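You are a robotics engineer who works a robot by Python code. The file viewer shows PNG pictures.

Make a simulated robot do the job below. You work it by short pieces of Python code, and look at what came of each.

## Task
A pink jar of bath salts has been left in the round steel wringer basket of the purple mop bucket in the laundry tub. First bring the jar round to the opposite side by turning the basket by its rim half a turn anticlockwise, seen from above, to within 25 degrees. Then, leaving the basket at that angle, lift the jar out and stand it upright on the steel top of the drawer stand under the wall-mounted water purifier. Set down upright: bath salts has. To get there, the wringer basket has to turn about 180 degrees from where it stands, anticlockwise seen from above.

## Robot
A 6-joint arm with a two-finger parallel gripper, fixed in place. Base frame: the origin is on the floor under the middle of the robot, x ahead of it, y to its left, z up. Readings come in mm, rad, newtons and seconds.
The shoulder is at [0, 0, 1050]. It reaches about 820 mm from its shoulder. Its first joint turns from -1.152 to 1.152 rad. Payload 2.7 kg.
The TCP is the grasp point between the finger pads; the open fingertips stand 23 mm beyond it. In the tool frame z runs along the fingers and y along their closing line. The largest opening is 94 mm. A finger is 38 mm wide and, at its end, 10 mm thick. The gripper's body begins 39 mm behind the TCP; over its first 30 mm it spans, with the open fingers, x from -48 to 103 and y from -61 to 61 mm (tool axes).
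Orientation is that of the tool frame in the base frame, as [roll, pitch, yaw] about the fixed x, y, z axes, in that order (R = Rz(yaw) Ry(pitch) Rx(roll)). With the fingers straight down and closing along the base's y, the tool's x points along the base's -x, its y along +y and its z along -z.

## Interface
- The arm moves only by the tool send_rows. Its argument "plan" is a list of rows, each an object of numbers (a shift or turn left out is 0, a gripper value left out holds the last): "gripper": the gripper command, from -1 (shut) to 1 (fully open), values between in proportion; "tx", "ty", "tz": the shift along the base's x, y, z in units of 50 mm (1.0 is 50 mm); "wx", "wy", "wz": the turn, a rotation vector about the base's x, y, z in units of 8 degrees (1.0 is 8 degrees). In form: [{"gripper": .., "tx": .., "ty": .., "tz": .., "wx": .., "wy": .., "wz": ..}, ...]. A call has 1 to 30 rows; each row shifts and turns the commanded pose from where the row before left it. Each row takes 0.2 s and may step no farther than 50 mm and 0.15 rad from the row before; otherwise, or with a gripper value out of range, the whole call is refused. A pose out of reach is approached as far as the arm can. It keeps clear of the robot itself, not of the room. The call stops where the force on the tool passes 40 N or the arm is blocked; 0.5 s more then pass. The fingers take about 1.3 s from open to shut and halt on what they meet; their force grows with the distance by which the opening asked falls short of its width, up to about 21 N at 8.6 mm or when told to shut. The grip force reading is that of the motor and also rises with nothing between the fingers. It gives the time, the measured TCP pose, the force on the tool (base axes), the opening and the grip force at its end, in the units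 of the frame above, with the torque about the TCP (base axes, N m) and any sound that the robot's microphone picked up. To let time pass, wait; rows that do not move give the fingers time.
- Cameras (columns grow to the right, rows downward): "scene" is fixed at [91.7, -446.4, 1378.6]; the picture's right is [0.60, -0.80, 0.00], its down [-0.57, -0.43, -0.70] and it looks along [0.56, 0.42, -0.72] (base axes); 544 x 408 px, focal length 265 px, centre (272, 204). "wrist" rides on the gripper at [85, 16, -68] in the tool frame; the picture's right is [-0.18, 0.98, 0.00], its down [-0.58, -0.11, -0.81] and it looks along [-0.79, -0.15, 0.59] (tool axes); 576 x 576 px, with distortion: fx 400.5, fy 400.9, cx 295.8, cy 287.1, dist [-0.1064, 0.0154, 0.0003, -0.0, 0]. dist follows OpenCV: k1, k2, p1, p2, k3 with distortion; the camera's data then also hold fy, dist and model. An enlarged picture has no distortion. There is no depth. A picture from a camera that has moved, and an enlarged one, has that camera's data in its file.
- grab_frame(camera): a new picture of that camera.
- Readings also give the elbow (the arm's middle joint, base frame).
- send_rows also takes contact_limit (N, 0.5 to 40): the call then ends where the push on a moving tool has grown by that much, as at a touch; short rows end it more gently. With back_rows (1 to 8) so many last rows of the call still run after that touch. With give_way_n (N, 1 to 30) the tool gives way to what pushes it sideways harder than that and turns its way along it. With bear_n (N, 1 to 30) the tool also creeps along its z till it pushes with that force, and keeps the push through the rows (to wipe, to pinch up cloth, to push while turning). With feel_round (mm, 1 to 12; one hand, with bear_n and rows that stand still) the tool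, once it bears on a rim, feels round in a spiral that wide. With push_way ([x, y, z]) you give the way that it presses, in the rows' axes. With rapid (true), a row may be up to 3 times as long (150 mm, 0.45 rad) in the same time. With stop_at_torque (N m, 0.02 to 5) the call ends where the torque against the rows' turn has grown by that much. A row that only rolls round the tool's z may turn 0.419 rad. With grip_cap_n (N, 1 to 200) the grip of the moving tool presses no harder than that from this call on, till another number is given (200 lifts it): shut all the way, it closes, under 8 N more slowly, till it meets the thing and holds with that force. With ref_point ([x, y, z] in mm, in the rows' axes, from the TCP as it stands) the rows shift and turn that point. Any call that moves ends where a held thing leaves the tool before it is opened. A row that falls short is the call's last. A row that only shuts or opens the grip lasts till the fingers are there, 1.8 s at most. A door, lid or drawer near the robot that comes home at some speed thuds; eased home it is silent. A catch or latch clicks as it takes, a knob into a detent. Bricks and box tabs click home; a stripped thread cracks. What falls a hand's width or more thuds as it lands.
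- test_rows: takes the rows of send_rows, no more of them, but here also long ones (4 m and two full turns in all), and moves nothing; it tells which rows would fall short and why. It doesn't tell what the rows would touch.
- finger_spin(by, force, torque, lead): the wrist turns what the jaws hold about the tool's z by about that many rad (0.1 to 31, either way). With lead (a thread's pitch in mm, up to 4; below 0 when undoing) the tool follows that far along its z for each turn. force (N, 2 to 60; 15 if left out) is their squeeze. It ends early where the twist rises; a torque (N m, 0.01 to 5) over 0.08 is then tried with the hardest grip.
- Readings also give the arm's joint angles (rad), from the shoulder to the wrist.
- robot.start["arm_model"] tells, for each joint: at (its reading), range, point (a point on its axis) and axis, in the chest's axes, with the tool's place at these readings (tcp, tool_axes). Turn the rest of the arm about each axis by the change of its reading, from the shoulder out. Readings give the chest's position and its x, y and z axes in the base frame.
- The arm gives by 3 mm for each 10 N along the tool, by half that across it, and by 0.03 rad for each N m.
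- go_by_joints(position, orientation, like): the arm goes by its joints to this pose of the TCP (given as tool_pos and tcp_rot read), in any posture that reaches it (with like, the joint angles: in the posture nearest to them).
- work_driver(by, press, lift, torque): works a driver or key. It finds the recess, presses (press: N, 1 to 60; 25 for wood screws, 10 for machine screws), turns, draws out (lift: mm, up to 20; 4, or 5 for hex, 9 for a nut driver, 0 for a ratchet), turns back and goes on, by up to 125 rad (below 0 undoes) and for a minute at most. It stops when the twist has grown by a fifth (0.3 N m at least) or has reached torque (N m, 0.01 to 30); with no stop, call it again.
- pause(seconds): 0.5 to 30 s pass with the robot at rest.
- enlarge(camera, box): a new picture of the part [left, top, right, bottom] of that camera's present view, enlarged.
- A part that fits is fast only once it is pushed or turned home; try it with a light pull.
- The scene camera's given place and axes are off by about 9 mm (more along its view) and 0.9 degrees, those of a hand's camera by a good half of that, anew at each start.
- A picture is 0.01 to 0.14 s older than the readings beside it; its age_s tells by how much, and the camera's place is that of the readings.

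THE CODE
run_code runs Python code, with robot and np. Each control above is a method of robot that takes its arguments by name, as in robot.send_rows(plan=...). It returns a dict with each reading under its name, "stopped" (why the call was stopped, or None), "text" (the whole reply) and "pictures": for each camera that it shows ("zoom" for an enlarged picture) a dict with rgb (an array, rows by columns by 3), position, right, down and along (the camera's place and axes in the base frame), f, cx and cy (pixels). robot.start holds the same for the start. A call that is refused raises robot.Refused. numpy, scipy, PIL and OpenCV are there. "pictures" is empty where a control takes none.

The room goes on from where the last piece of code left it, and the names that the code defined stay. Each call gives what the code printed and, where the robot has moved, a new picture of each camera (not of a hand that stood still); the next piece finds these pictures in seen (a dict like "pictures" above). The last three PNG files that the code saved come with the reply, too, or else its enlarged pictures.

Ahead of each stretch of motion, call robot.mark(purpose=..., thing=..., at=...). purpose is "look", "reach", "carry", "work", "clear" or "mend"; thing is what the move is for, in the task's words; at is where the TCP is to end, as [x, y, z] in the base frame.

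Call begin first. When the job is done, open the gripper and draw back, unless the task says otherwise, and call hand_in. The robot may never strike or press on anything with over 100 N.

Request:
begin()

```text
The code runs in /workdir/runs/start0.
clock: 0.0
tool_pos: [457.1, -68.8, 952.0]
tcp_rot: [-3.142, -0.001, -3.141]
force: [0.1, 0.2, -0.1]
ft_torque: [-0.03, -0.02, 0.03]
width: 94.2
finger_force: 0.0
joint angles: [0.044, 0.562, 0.0, 1.698, 0.0, 0.881, -0.044]
elbow: [195.0, -7.9, 1305.5]
chest position: [-0.3, 1.0, 1049.0]
chest axes: [[1.0, 0.0, 0.0], [0.0, 1.0, 0.0], [0.0, 0.0, 1.0]]
at 0 s; pictures: scene, wrist
```

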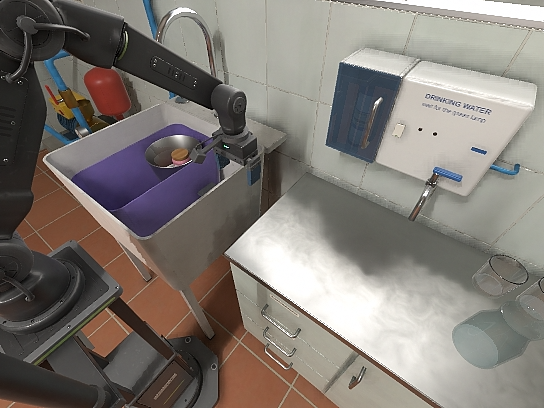

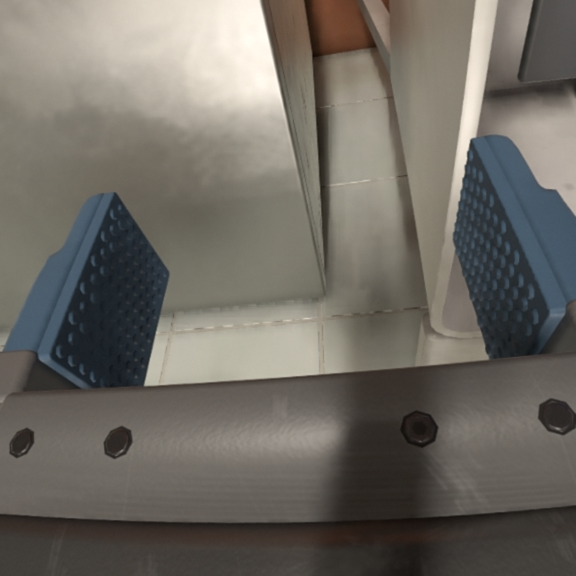

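```python
print(robot.start.keys())
print(robot.start['arm_model'])
print(robot.start['text'])
for k,v in robot.start['pictures'].items():
    print(k,{a:b for a,b in v.items() if a!='rgb'})
z1=robot.enlarge(camera='scene',box=[130,115,220,185])
z2=robot.enlarge(camera='scene',box=[30,70,290,270])
print({a:b for a,b in z1['pictures']['zoom'].items() if a!='rgb'}, z1['pictures']['zoom']['rgb'].shape)
```

```text
dict_keys(['stopped', 'text', 'clock', 'tool_pos', 'tcp_rot', 'force', 'ft_torque', 'width', 'finger_force', 'joint angles', 'elbow', 'chest position', 'chest axes', 'pictures', 'arm_model'])
{'at': [0.04398, 0.56165, 0.0, 1.69838, -0.00052, 0.88122, -0.04363], 'range': [[-1.11701, 1.11701], [-1.46608, 2.05949], [0.0, 0.0], [0.03491, 2.56563], [-2.86234, 2.86234], [-2.00713, 2.00713], [-3.00197, 3.00197]], 'point': [[0.0, 0.0, -117.0], [0.0, 0.0, 0.0], [51.1, -2.3, 81.3], [194.1, -8.6, 255.8], [291.0, -12.8, 212.5], [456.7, -68.8, 74.1], [456.7, -68.8, 9.1]], 'axis': [[0.0, 0.0, -1.0], [0.044, 0.999, 0.0], [0.0, 0.0, 0.0], [0.044, 0.999, 0.0], [0.771, -0.034, -0.6359], [0.0437, 0.999, -0.0004], [0.0003, -0.0004, -1.0]], 'slides': [False, False, False, False, False, False, False], 'tcp': [456.7, -68.9, -97.9], 'tool_axes': [[-1.0, 0.0001, -0.0003], [0.0001, 1.0, -0.0004], [0.0003, -0.0004, -1.0]]}
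clock: 0.0
tool_pos: [457.1, -68.8, 952.0]
tcp_rot: [-3.142, -0.001, -3.141]
force: [0.1, 0.2, -0.1]
ft_torque: [-0.03, -0.02, 0.03]
width: 94.2
finger_force: 0.0
joint angles: [0.044, 0.562, 0.0, 1.698, 0.0, 0.881, -0.044]
elbow: [195.0, -7.9, 1305.5]
chest position: [-0.3, 1.0, 1049.0]
chest axes: [[1.0, 0.0, 0.0], [0.0, 1.0, 0.0], [0.0, 0.0, 1.0]]
scene {'position': array([  91.7, -446.4, 1378.6]), 'right': array([ 0.5983, -0.8013,  0.    ]), 'down': array([-0.575 , -0.4293, -0.6964]), 'along': array([ 0.558 ,  0.4167, -0.7176]), 'f': 265.3, 'cx': 272.0, 'cy': 204.0, 'age_s': 0.045}
wrist {'position': array([ 371.8,  -52.8, 1019.4]), 'right': array([ 1.849e-01,  9.828e-01, -8.000e-04]), 'down': array([ 0.5809, -0.1086,  0.8067]), 'along': array([ 0.7927, -0.1497, -0.5909]), 'f': 400.5, 'cx': 295.8, 'cy': 287.1, 'fy': 400.9, 'dist': array([-0.1064,  0.0154,  0.0003, -0.    ,  0.    ]), 'model': 'radial', 'age_s': 0.027}
{'position': array([  91.7, -446.4, 1378.6]), 'right': array([ 0.5983, -0.8013,  0.    ]), 'down': array([-0.575 , -0.4293, -0.6964]), 'along': array([ 0.558 ,  0.4167, -0.7176]), 'f': 1546.6, 'cx': 837.4, 'cy': 518.7, 'age_s': 0.045} (408, 544, 3)
at 0 s; pictures: 002_zoom.png, 003_zoom.png
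```

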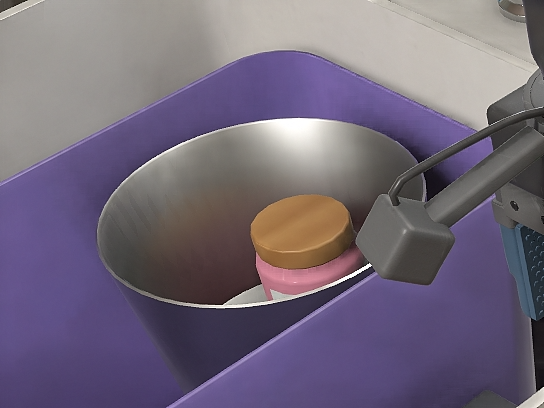

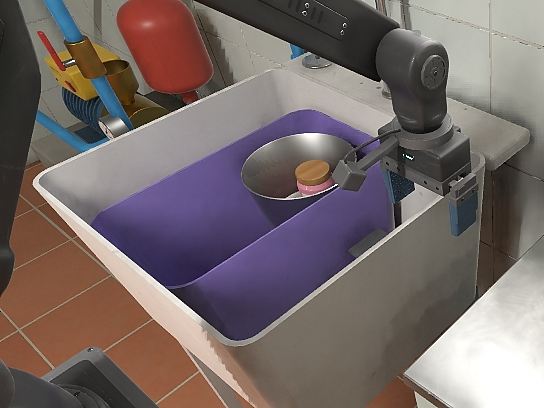

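```python
from PIL import Image
import cv2
Z1=z1['pictures']['zoom']
def save(p,name,s=2):
    im=Image.fromarray(p['rgb'] if isinstance(p,dict) else p)
    im.resize((int(im.width*s),int(im.height*s)),Image.BICUBIC).save(name)
save(Z1,'a.png')
z3=robot.enlarge(camera='scene',box=[100,0,320,165])
save(z3['pictures']['zoom'],'b.png')
save(robot.start['pictures']['scene'],'c.png')
```

```text
at 0 s; pictures: a.png, b.png, c.png
```

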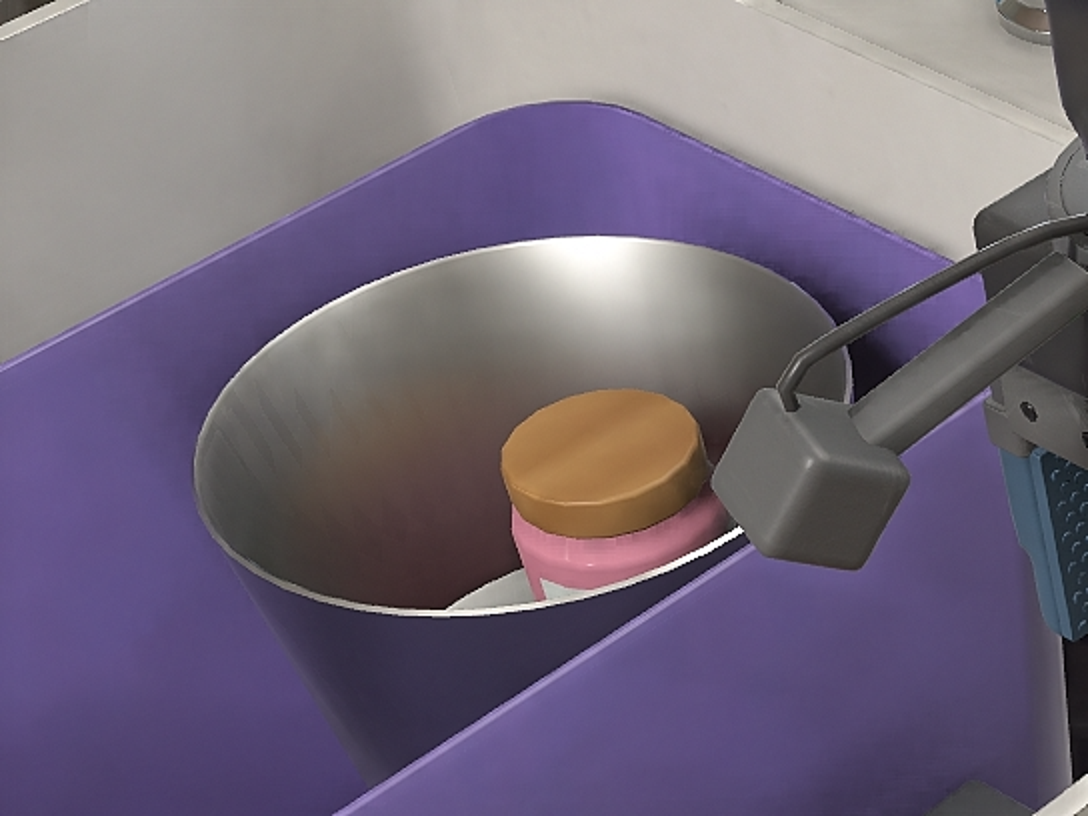

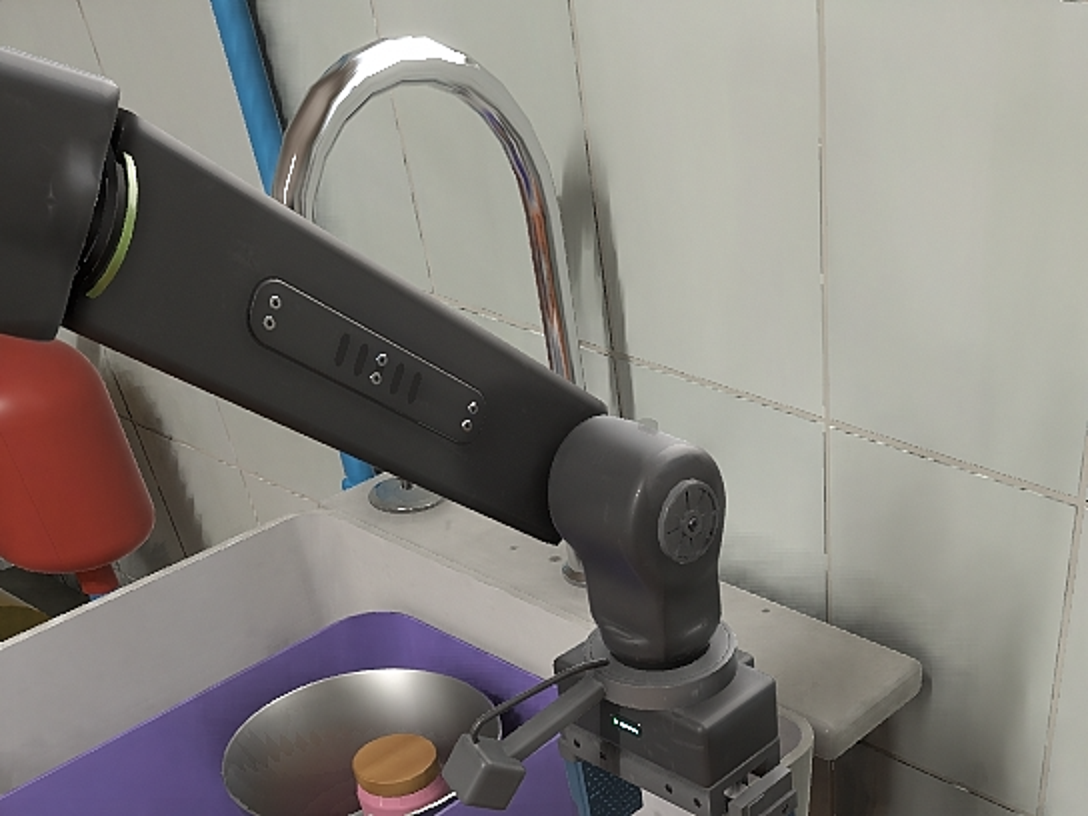

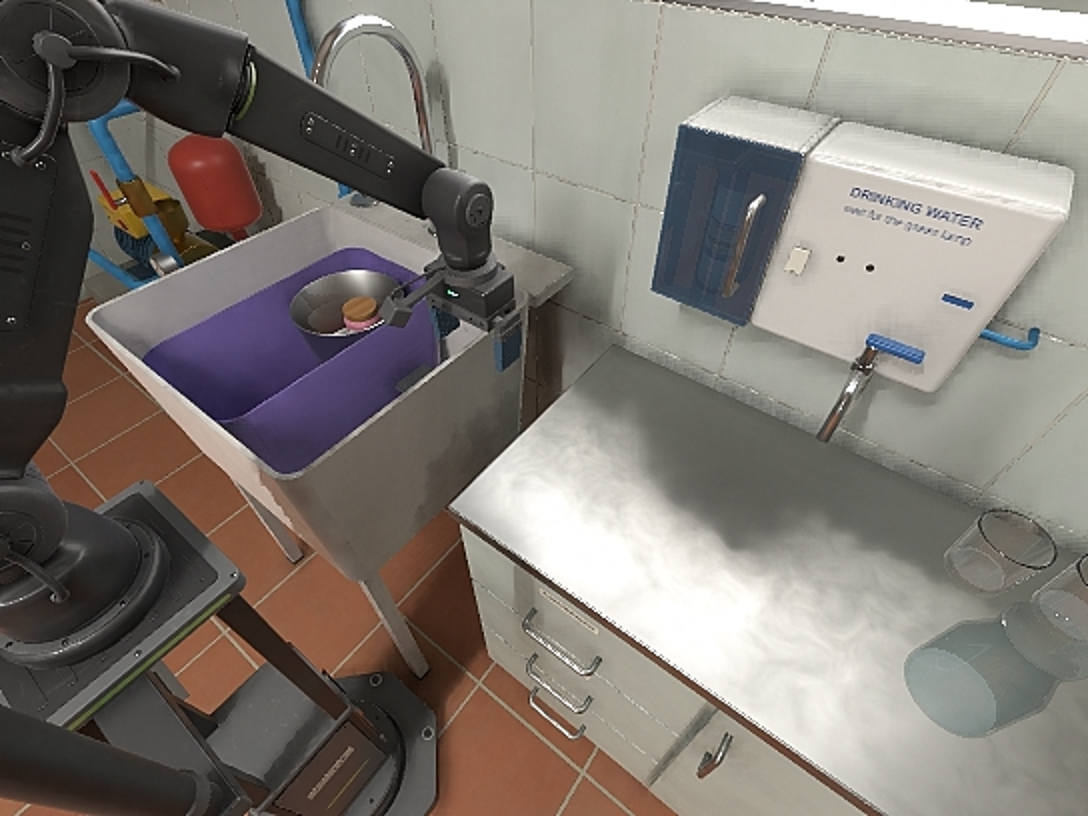

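```python
from scipy.optimize import least_squares
from scipy.spatial.transform import Rotation as Rot
def ray(p,u,v):
    fy=p.get('fy',p['f'])
    if p.get('dist') is not None:
        K=np.array([[p['f'],0,p['cx']],[0,fy,p['cy']],[0,0,1]])
        x,y=cv2.undistortPoints(np.array([[[u,v]]],float),K,np.array(p['dist'],float))[0,0]
    else:
        x,y=(u-p['cx'])/p['f'],(v-p['cy'])/fy
    d=x*np.array(p['right'])+y*np.array(p['down'])+np.array(p['along'])
    return np.array(p['position'],float),d/np.linalg.norm(d)
def atz(p,u,v,z):
    o,d=ray(p,u,v); return o+d*(z-o[2])/d[2]
def atax(p,u,v,i,val):
    o,d=ray(p,u,v); return o+d*(val-o[i])/d[i]
def proj(p,P):
    P=np.atleast_2d(P)-p['position']
    x=P@p['right'];y=P@p['down'];z=P@p['along']
    x=x/z;y=y/z
    if p.get('dist') is not None:
        k1,k2,p1,p2,k3=p['dist'];r=x*x+y*y;s=1+k1*r+k2*r*r+k3*r**3
        x,y=x*s+2*p1*x*y+p2*(r+2*x*x),y*s+p1*(r+2*y*y)+2*p2*x*y
    return np.c_[x*p['f']+p['cx'],y*p.get('fy',p['f'])+p['cy']]
def tri(*obs):
    A=np.zeros((3,3));b=np.zeros(3);rs=[ray(*o) for o in obs]
    for o,d in rs:
        M=np.eye(3)-np.outer(d,d);A+=M;b+=M@o
    P=np.linalg.solve(A,b)
    return P,[np.linalg.norm(np.cross(P-o,d)) for o,d in rs]
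np.set_printoptions(precision=3,suppress=True)
S0=robot.start['pictures']['scene'];W0=robot.start['pictures']['wrist']
print('stand corner',tri((S0,307,173),(W0,325,296)))
rim=np.array([(196,470),(205,425),(240,371),(300,320),(380,278),(480,247),(590,236),(680,243),(760,266),(820,305),(851,370),(740,530),(660,571),(560,601),(450,613),(360,607),(280,583),(220,540),(201,505)])/2
def fitc(P):
    A=np.c_[2*P[:,0],2*P[:,1],np.ones(len(P))];s=np.linalg.lstsq(A,(P[:,:2]**2).sum(1),rcond=None)[0]
    r=np.sqrt(s[2]+s[0]**2+s[1]**2);return s[:2],r,np.std(np.linalg.norm(P[:,:2]-s[:2],axis=1))
lid=np.array([(501,457),(512,432),(545,407),(590,392),(630,389),(668,398),(692,416),(698,440),(680,470),(640,492),(580,503),(535,497),(508,480)])/2
for z in (700,750,800,850,900):
    print(z,fitc(np.array([atz(Z1,u,v,z) for u,v in rim])),fitc(np.array([atz(Z1,u,v,z) for u,v in lid])))
# tub rim right edge
for z in (750,800,850,880,900):
    print(z,[atz(S0,u,v,z) for u,v in[(152,236),(200,199),(44,159),(165,103)]],[atz(W0,u,v,z) for u,v in[(482,10),(470,110),(440,300)]])
save(W0,'a.png')
```

```text
stand corner (array([784.897, -90.563, 740.805]), [np.float64(8.835334337094059), np.float64(8.835334337094109)])
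700 (array([624.874, 495.952]), np.float64(122.52418247926072), np.float64(1.499908326020253)) (array([626.257, 456.415]), np.float64(36.453408418412884), np.float64(0.408417064652663))
750 (array([585.589, 426.518]), np.float64(113.49646493730617), np.float64(1.389393418415128)) (array([586.87 , 389.895]), np.float64(33.7674808897972), np.float64(0.37832444273575644))
800 (array([546.304, 357.085]), np.float64(104.4687473953512), np.float64(1.2788785108101386)) (array([547.483, 323.374]), np.float64(31.081553361174603), np.float64(0.3482318208187483))
850 (array([507.019, 287.651]), np.float64(95.44102985337966), np.float64(1.168363603205523)) (array([508.096, 256.854]), np.float64(28.3956258325457), np.float64(0.3181391989014843))
900 (array([467.734, 218.218]), np.float64(86.41331231139226), np.float64(1.0578486956016377)) (array([468.71 , 190.334]), np.float64(25.70969830392069), np.float64(0.28804657698379865))
750 [array([262.67 , 123.984, 750.   ]), array([454.386, 126.682, 750.   ]), array([239.916, 788.994, 750.   ]), array([835.771, 808.512, 750.   ])] [array([473.358,  43.336, 750.   ]), array([542.004,  44.145, 750.   ]), array([791.067,  45.271, 750.   ])]
800 [array([249.07 ,  78.615, 800.   ]), array([425.537,  81.098, 800.   ]), array([228.127, 690.728, 800.   ]), array([776.587, 708.694, 800.   ])] [array([454.509,  25.494, 800.   ]), array([510.414,  26.152, 800.   ]), array([713.252,  27.069, 800.   ])]
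850 [array([235.471,  33.245, 850.   ]), array([396.688,  35.514, 850.   ]), array([216.337, 592.463, 850.   ]), array([717.402, 608.876, 850.   ])] [array([435.66 ,   7.651, 850.   ]), array([478.825,   8.159, 850.   ]), array([635.437,   8.868, 850.   ])]
880 [array([227.312,   6.024, 880.   ]), array([379.379,   8.164, 880.   ]), array([209.264, 533.504, 880.   ]), array([681.891, 548.986, 880.   ])] [array([424.351,  -3.055, 880.   ]), array([459.871,  -2.636, 880.   ]), array([588.748,  -2.054, 880.   ])]
900 [array([221.872, -12.124, 900.   ]), array([367.84, -10.07, 900.  ]), array([204.548, 494.197, 900.   ]), array([658.217, 509.058, 900.   ])] [array([416.811, -10.192, 900.   ]), array([447.235,  -9.833, 900.   ]), array([557.622,  -9.334, 900.   ])]
at 0 s; pictures: a.png
```

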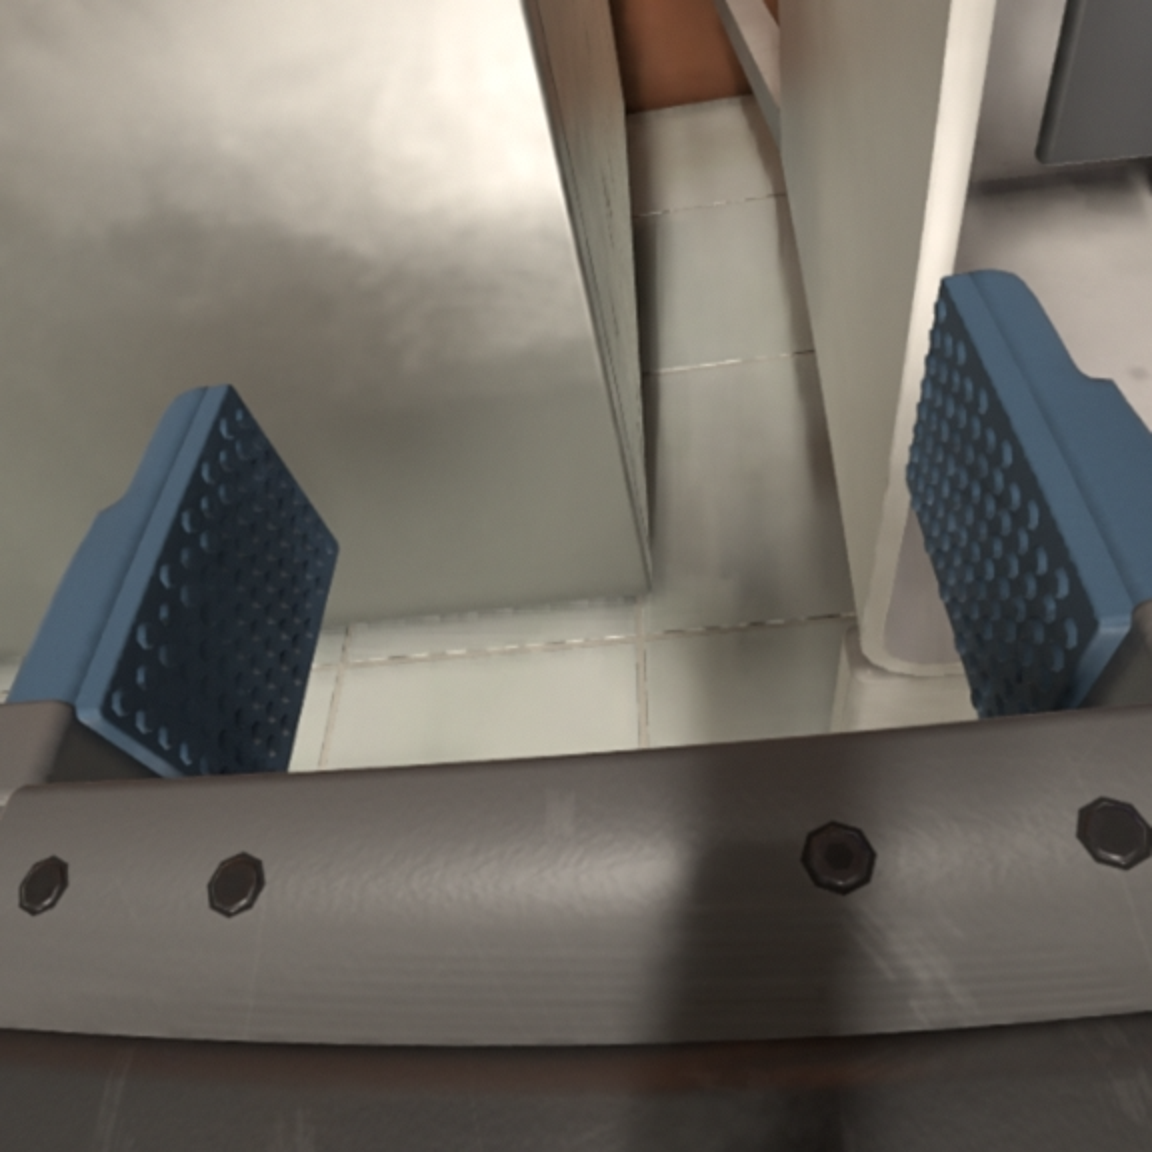

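```python
Z3=z3['pictures']['zoom']
for z in (890,900,910,920): print('tap base',atz(Z3,580/2,577/2,z), 'valve',atz(Z3,405/2,497/2,z))
for y in (230,245,260):
    print(y,[atax(Z3,u/2,v/2,1,y) for u,v in[(565,370),(535,200),(410,55),(315,120),(292,205)]])
print('stand',[atz(S0,u,v,745) for u,v in[(224,254),(307,173),(440,407),(490,250),(480,345),(487,283)]])
for x in (620,650,680): print('purifier',[atax(S0,u/2,v/2,0,x) for u,v in[(652,290),(680,125),(930,390),(825,438)]])
z4=robot.enlarge(camera='scene',box=[120,0,240,90]);z5=robot.enlarge(camera='scene',box=[60,110,240,245])
save(z4['pictures']['zoom'],'a.png');save(z5['pictures']['zoom'],'b.png')
```

```text
tap base [715.738 277.05  890.   ] valve [726.135 491.672 890.   ]
tap base [702.966 262.243 900.   ] valve [713.15  472.473 900.   ]
tap base [690.194 247.437 910.   ] valve [700.166 453.273 910.   ]
tap base [677.422 232.63  920.   ] valve [687.181 434.074 920.   ]
230 [array([ 689.99 ,  230.   , 1058.547]), array([ 686.443,  230.   , 1155.442]), array([ 617.106,  230.   , 1235.289]), array([ 551.501,  230.   , 1217.825]), array([ 526.071,  230.   , 1185.766])]
245 [array([ 703.258,  245.   , 1051.449]), array([ 699.632,  245.   , 1150.493]), array([ 628.757,  245.   , 1232.111]), array([ 561.697,  245.   , 1214.26 ]), array([ 535.704,  245.   , 1181.49 ])]
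260 [array([ 716.526,  260.   , 1044.352]), array([ 712.821,  260.   , 1145.544]), array([ 640.409,  260.   , 1228.933]), array([ 571.894,  260.   , 1210.694]), array([ 545.336,  260.   , 1177.213])]
stand [array([346.517, -87.543, 745.   ]), array([792.913, -86.74 , 745.   ]), array([ 343.473, -658.809,  745.   ]), array([ 809.632, -685.355,  745.   ]), array([ 511.965, -702.524,  745.   ]), array([ 688.77 , -693.348,  745.   ])]
purifier [array([ 620.   , -218.066, 1010.51 ]), array([ 620.   , -217.917, 1198.958]), array([ 620.   , -525.515, 1016.591]), array([ 620.   , -466.427,  903.841])]
purifier [array([ 650.   , -205.099,  989.608]), array([ 650.   , -204.942, 1188.757]), array([ 650.   , -530.008,  996.034]), array([ 650.   , -467.565,  876.882])]
purifier [array([ 680.   , -192.133,  968.706]), array([ 680.   , -191.968, 1178.556]), array([ 680.   , -534.501,  975.477]), array([ 680.   , -468.702,  849.922])]
at 0 s; pictures: a.png, b.png
```

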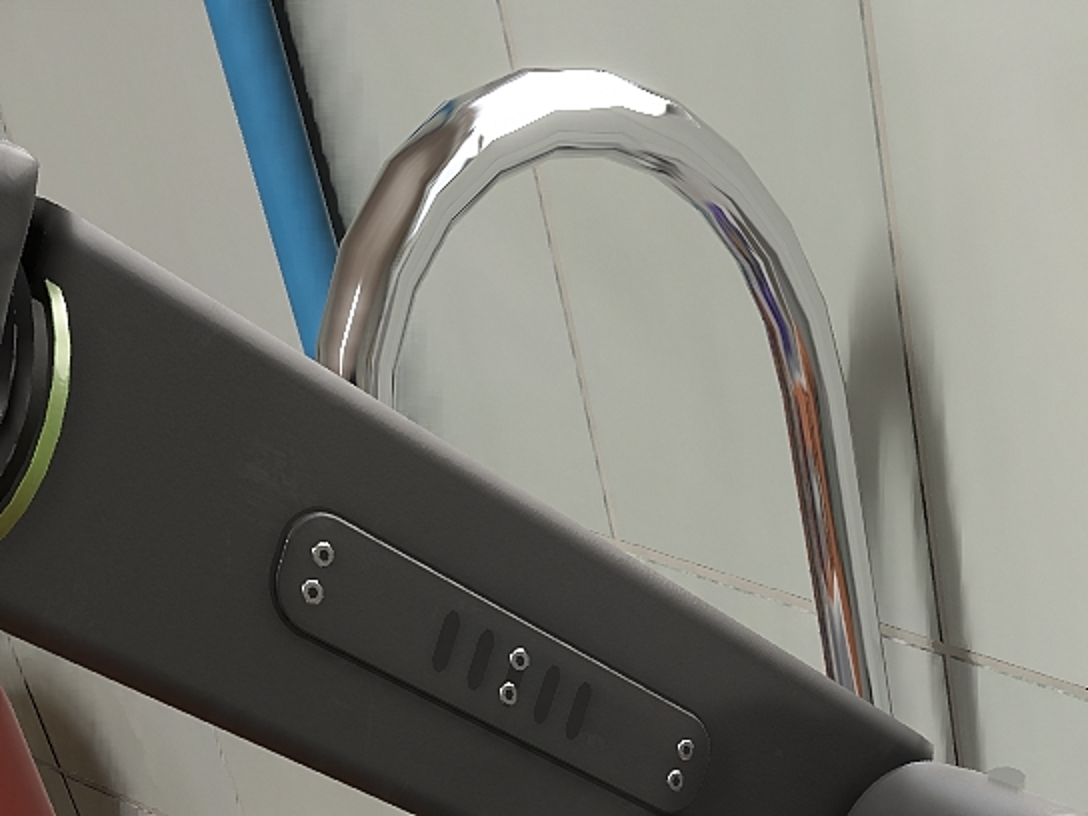

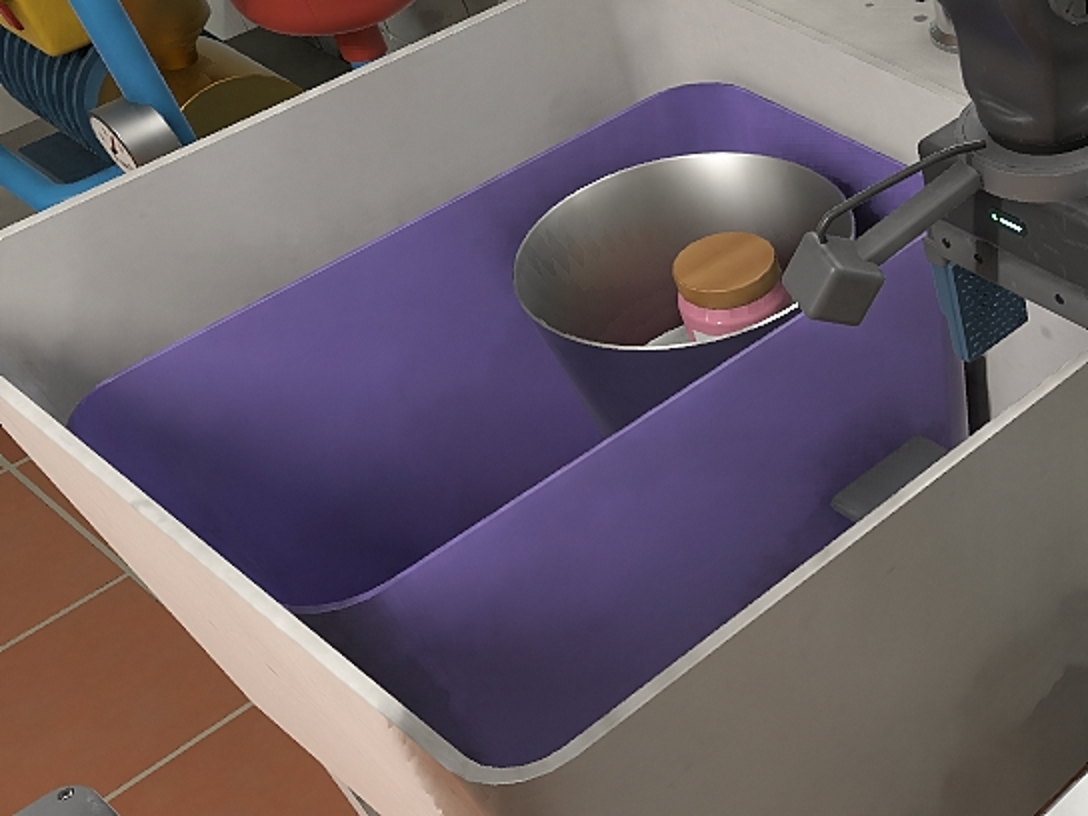

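```python
last=robot.start
def Rof(r): return Rot.from_euler('xyz',r['tcp_rot'])
R0=Rot.from_matrix(np.diag([-1.,1,-1]))
def g_of(w): return float(np.clip(w/94*2-1,-1,1))
def rows_from(poses,p0=None,r0=None):
    p=np.array(last['tool_pos'],float) if p0 is None else np.array(p0,float)
    r=Rof(last) if r0 is None else r0
    out=[]
    for q in poses:
        P,R=np.array(q[0],float),q[1]
        d=(P-p)/50;w=(R*r.inv()).as_rotvec()/np.radians(8)
        row=dict(tx=float(d[0]),ty=float(d[1]),tz=float(d[2]),wx=float(w[0]),wy=float(w[1]),wz=float(w[2]))
        if len(q)>2 and q[2] is not None: row['gripper']=float(q[2])
        out.append(row);p,r=P,R
    return out
def ease(n):
    t=np.arange(1,n+1)/n; return 0.5*t+0.5*(3*t*t-2*t**3)
def slerp(Ra,Rb,s): return Rot.from_rotvec((Rb*Ra.inv()).as_rotvec()*s)*Ra
def line(P,R,n,g=None,p0=None,r0=None):
    p=np.array(last['tool_pos'],float) if p0 is None else np.array(p0,float)
    r=Rof(last) if r0 is None else r0
    return [(p+(np.array(P)-p)*s,slerp(r,R,s),g) for s in ease(n)]
def go(poses,**k):
    global last
    last=robot.send_rows(plan=rows_from(poses),**k);print(last['text']);return last
robot.mark(purpose='reach',thing='rim of the wringer basket',at=[415,300,965])
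go(line([415,300,965],R0,12));
```

```text
clock: 2.9
tool_pos: [414.9, 299.5, 965.7]
tcp_rot: [-3.14, -0.001, 3.14]
force: [-0.1, 0.9, -0.5]
ft_torque: [-0.03, -0.01, -0.02]
width: 94.2
finger_force: 0.0
joint angles: [-0.721, 0.675, 0.0, 1.447, -0.002, 1.019, 0.724]
elbow: [167.3, 146.7, 1282.5]
joints allow a turn about the tool's z of: [2.269, -3.665]
chest position: [-0.3, 1.0, 1049.0]
chest axes: [[1.0, 0.0, 0.0], [0.0, 1.0, 0.0], [0.0, 0.0, 1.0]]
at 3 s; pictures: scene, wrist
```

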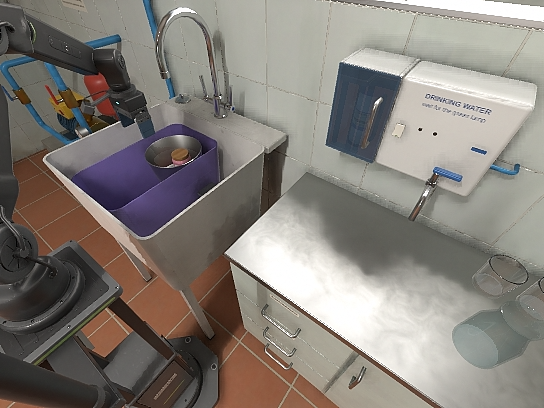

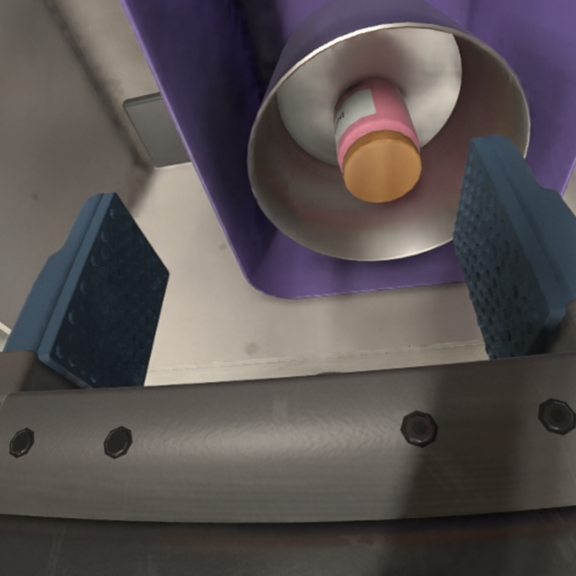

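```python
S1=seen['scene'];W1=seen['wrist']
ZS=robot.enlarge(camera='scene',box=[130,115,222,184])['pictures']['zoom']
ZW=robot.enlarge(camera='wrist',box=[230,0,550,320])['pictures']['zoom']
ZH=robot.enlarge(camera='scene',box=[90,60,210,150])['pictures']['zoom']
save(ZS,'a.png');save(ZW,'b.png');save(ZH,'c.png')
print({a:b for a,b in ZW.items() if a!='rgb'})
```

```text
{'position': array([ 329.4,  316.3, 1034.3]), 'right': array([ 0.186,  0.983, -0.002]), 'down': array([ 0.581, -0.108,  0.807]), 'along': array([ 0.792, -0.151, -0.591]), 'f': 652.2, 'cx': 114.5, 'cy': 519.9, 'age_s': 0.032}
at 3 s; pictures: a.png, b.png, c.png
```

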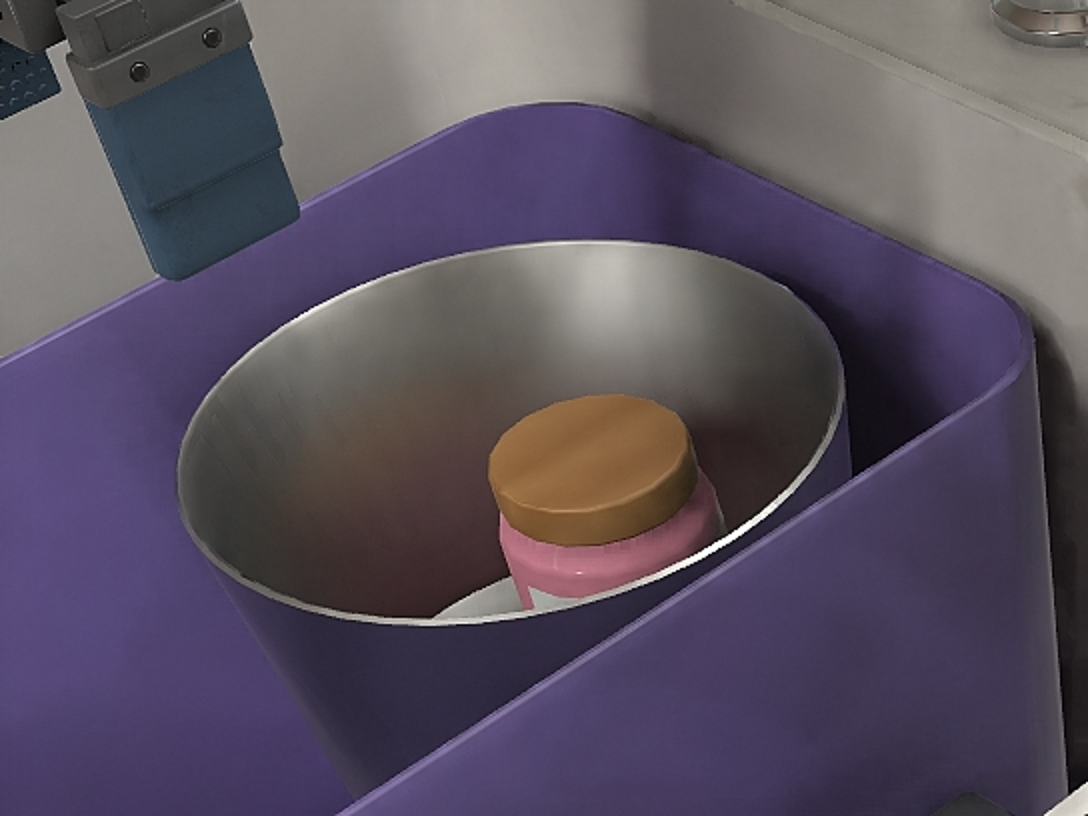

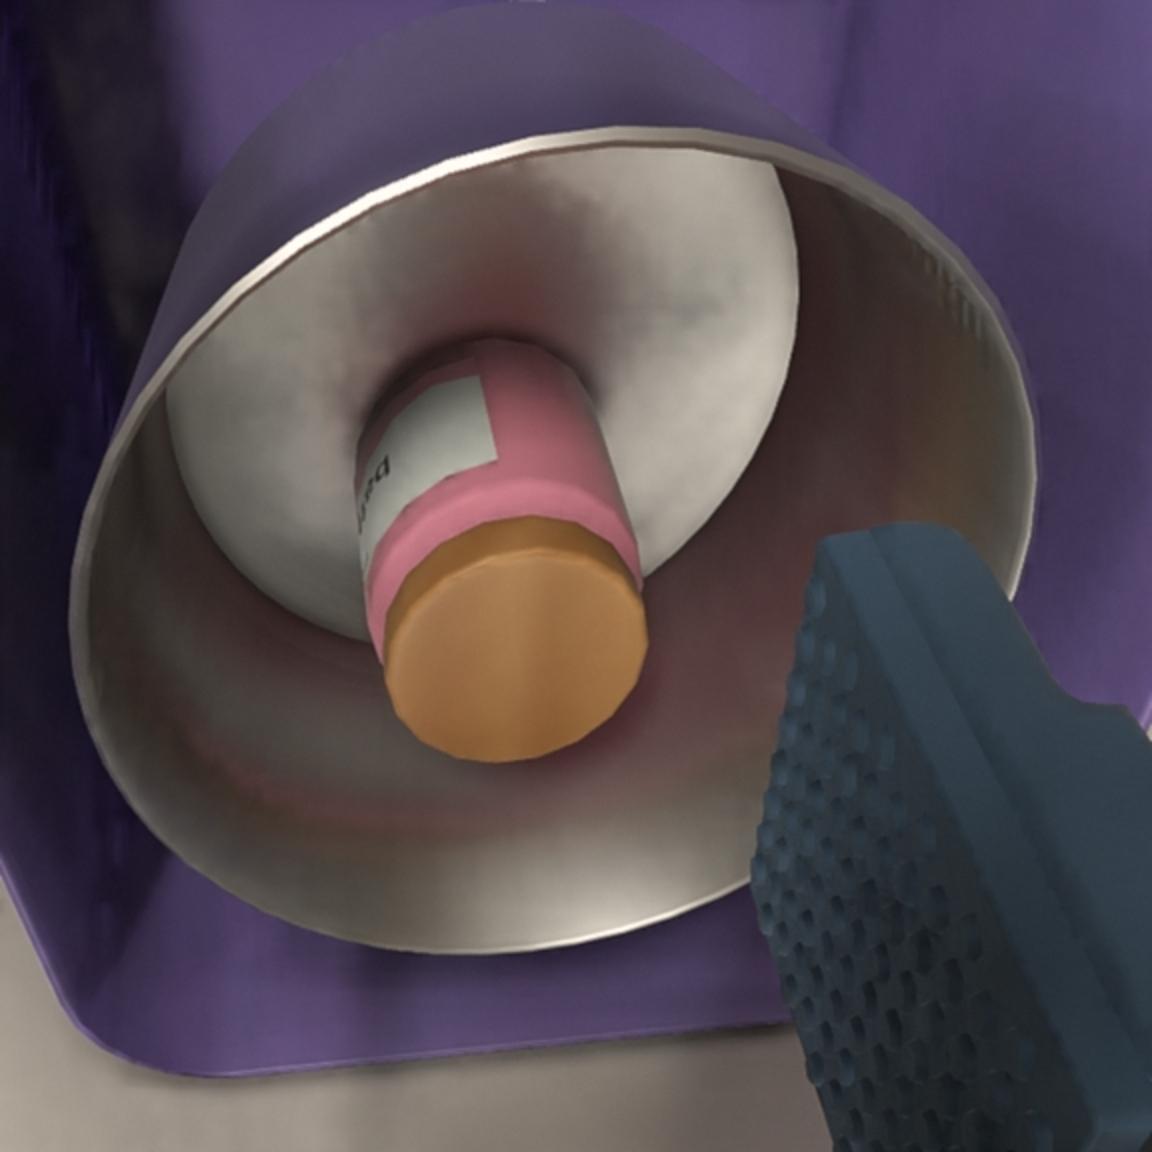

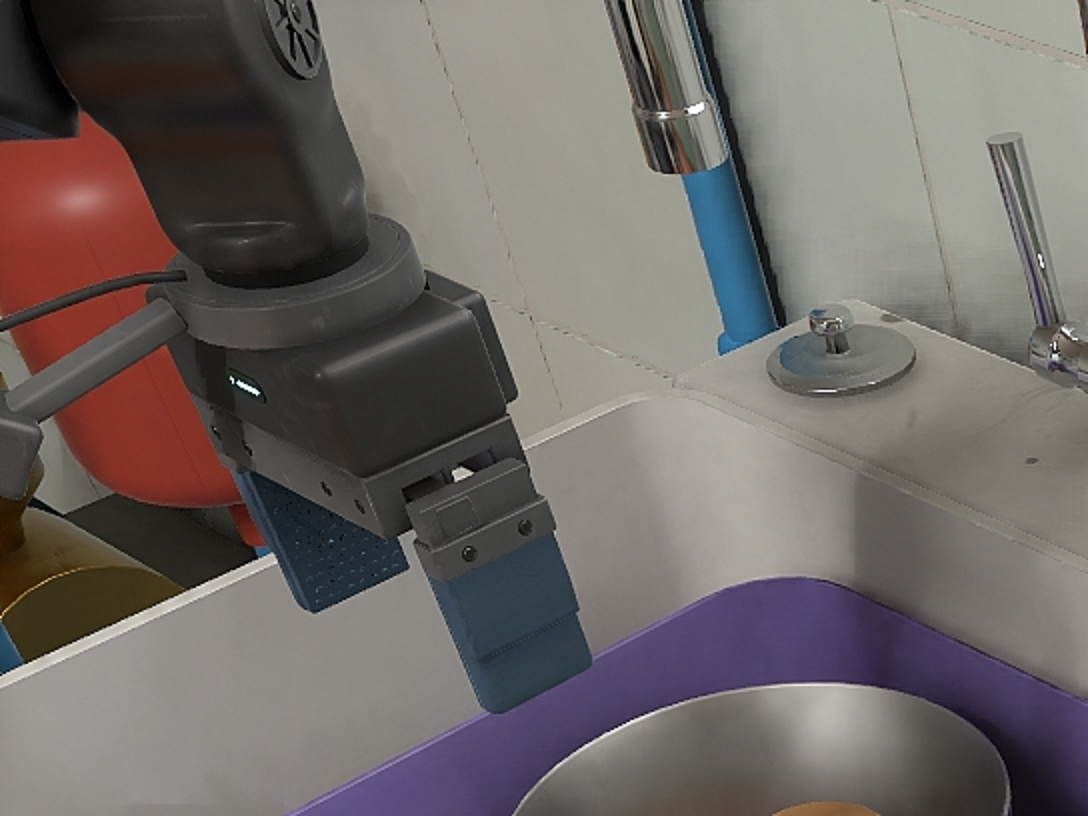

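```python
T=np.array(last['tool_pos']);Rm=Rof(last)
tp=lambda v:T+Rm.apply(v)
print('scene',proj(ZS,[tp([19,-57,23]),tp([-19,-57,23])])*2,proj(ZH,tp([19,47,23]))*2)
print('wrist',proj(W1,[tp([19,-47,23]),tp([-19,-47,23]),tp([19,47,23]),tp([-19,47,23])])*2)
rimS=np.array([(178,478),(190,425),(230,369),(300,316),(380,279),(480,251),(590,241),(680,248),(760,274),(815,315),(843,380),(829,435),(785,494),(720,544),(640,584),(540,612),(430,623),(340,614),(260,589),(200,545)])/2
rimW=np.array([(78,610),(88,520),(122,435),(170,360),(240,288),(330,224),(430,174),(530,144),(630,134),(730,141),(830,170),(920,225),(990,305),(1028,400),(1034,490),(1016,590),(740,884),(660,918),(570,943),(480,952),(380,945),(280,915),(190,864),(120,785),(86,700)])/2
lidS=np.array([(489,468),(499,438),(535,411),(580,397),(620,394),(660,403),(683,422),(689,448),(672,477),(630,501),(570,513),(525,506),(497,490)])/2
lidW=np.array([(386,660),(398,622),(430,587),(480,560),(540,550),(592,560),(630,590),(647,635),(636,682),(603,722),(555,751),(497,762),(442,750),(402,718)])/2
flW=np.array([(168,410),(180,470),(215,540),(280,600),(360,638),(650,574),(720,505),(770,410),(797,310),(793,220),(776,168)])/2
for z in (830,840,850,860,870):
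    print(z,'rim',fitc(np.array([atz(ZS,u,v,z) for u,v in rimS])),fitc(np.array([atz(ZW,u,v,z) for u,v in rimW])))
for z in (820,830,840,850,860):
    print(z,'lid',fitc(np.array([atz(ZS,u,v,z) for u,v in lidS])),fitc(np.array([atz(ZW,u,v,z) for u,v in lidW])))
for z in (740,750,760,770,780):
    print(z,'floor',fitc(np.array([atz(ZW,u,v,z) for u,v in flW])))
for z in (840,850,860,870,880):
    print(z,'bucket',[atz(ZS,u/2,v/2,z)[:2] for u,v in[(345,812),(950,417),(10,357),(440,133),(680,135),(960,275)]],[atz(W1,u,v,z)[:2] for u,v in[(124,5),(240,268),(320,295),(450,282)]])
print('spout',[atax(ZH,690/2,168/2,1,y) for y in (245,260,275)], 'base',[atz(S1,221,114,z) for z in (900,910)])
```

```text
scene [[170.173 371.11 ]
 [301.075 302.878]] [[308.798 679.054]]
wrist [[254.967 384.016]
 [357.803 540.268]
 [911.61  282.08 ]
 [884.533 476.179]]
830 rim (array([522.088, 315.549]), np.float64(98.74547301656956), np.float64(1.0062833875676183)) (array([493.572, 342.685]), np.float64(85.98685236850568), np.float64(0.3268471235023022))
840 rim (array([514.243, 301.66 ]), np.float64(96.94551907897132), np.float64(0.9879406353334375)) (array([485.536, 341.393]), np.float64(81.77800007440305), np.float64(0.31084873272879876))
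850 rim (array([506.398, 287.771]), np.float64(95.14556514137405), np.float64(0.969597883099231)) (array([477.5  , 340.102]), np.float64(77.56914778029993), np.float64(0.29485034195530296))
860 rim (array([498.553, 273.882]), np.float64(93.34561120377853), np.float64(0.9512551308650211)) (array([469.464, 338.81 ]), np.float64(73.36029548619801), np.float64(0.2788519511818149))
870 rim (array([490.707, 259.993]), np.float64(91.54565726618074), np.float64(0.9329123786308197)) (array([461.429, 337.519]), np.float64(69.1514431920952), np.float64(0.2628535604083169))
820 lid (array([531.697, 296.581]), np.float64(30.487527808174658), np.float64(0.5232183374246573)) (array([502.45 , 341.033]), np.float64(25.58179692150768), np.float64(0.28516596224156837))
830 lid (array([523.82, 283.28]), np.float64(29.94174320724189), np.float64(0.5138517363249682)) (array([494.375, 339.879]), np.float64(24.388059314346126), np.float64(0.27185910446068634))
840 lid (array([515.943, 269.979]), np.float64(29.395958606303395), np.float64(0.5044851352252918)) (array([486.3  , 338.725]), np.float64(23.19432170718596), np.float64(0.2585522466797955))
850 lid (array([508.067, 256.678]), np.float64(28.850174005369183), np.float64(0.49511853412559215)) (array([478.225, 337.571]), np.float64(22.000584100012528), np.float64(0.2452453888989008))
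860 lid (array([500.19 , 243.378]), np.float64(28.304389404440794), np.float64(0.48575193302590497)) (array([470.15 , 336.416]), np.float64(20.806846492852568), np.float64(0.2319385311180001))
740 floor (array([489.201, 342.071]), np.float64(69.79198707994453), np.float64(0.40048139147092726))
750 floor (array([483.771, 341.196]), np.float64(67.42052982272601), np.float64(0.38687346107775655))
760 floor (array([478.341, 340.32 ]), np.float64(65.04907256550555), np.float64(0.37326553068460144))
770 floor (array([472.911, 339.444]), np.float64(62.677615308283485), np.float64(0.3596576002914298))
780 floor (array([467.481, 338.569]), np.float64(60.30615805107074), np.float64(0.3460496698982573))
840 bucket [array([373.621, 194.498]), array([591.86 , 198.104]), array([442.812, 450.727]), array([605.841, 454.549]), array([652.966, 389.262]), array([648.376, 252.043])] [array([371.959, 231.65 ]), array([557.467, 228.865]), array([604.688, 284.604]), array([606.031, 392.033])]
850 bucket [array([368.386, 182.599]), array([582.574, 186.138]), array([436.293, 434.07 ]), array([596.295, 437.822]), array([642.545, 373.746]), array([638.04 , 239.075])] [array([369.769, 236.007]), array([545.729, 233.365]), array([590.52 , 286.236]), array([591.794, 388.135])]
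860 bucket [array([363.152, 170.7  ]), array([573.287, 174.171]), array([429.774, 417.413]), array([586.749, 421.094]), array([632.124, 358.231]), array([627.704, 226.107])] [array([367.579, 240.363]), array([533.992, 237.865]), array([576.352, 287.867]), array([577.557, 384.238])]
870 bucket [array([357.918, 158.8  ]), array([564.001, 162.205]), array([423.255, 400.757]), array([577.203, 404.366]), array([621.703, 342.715]), array([617.369, 213.139])] [array([365.388, 244.72 ]), array([522.254, 242.365]), array([562.184, 289.498]), array([563.319, 380.34 ])]
880 bucket [array([352.683, 146.901]), array([554.715, 150.239]), array([416.736, 384.1  ]), array([567.657, 387.639]), array([611.282, 327.2  ]), array([607.033, 200.172])] [array([363.198, 249.077]), array([510.516, 246.865]), array([548.015, 291.13 ]), array([549.082, 376.442])]
spout [array([ 526.699,  245.   , 1092.843]), array([ 536.136,  260.   , 1086.643]), array([ 545.574,  275.   , 1080.444])] base [array([726.097, 265.874, 900.   ]), array([712.842, 250.992, 910.   ])]
at 3 s; pictures: none, as the robot has not moved
```

```python
ZA=robot.enlarge(camera='scene',box=[200,0,440,180])['pictures']['zoom']
ZB=robot.enlarge(camera='scene',box=[200,160,520,400])['pictures']['zoom']
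Z2=z2['pictures']['zoom']
save(ZA,'a.png');save(ZB,'b.png');save(Z2,'c.png')
```

```text
at 3 s; pictures: a.png, b.png, c.png
```

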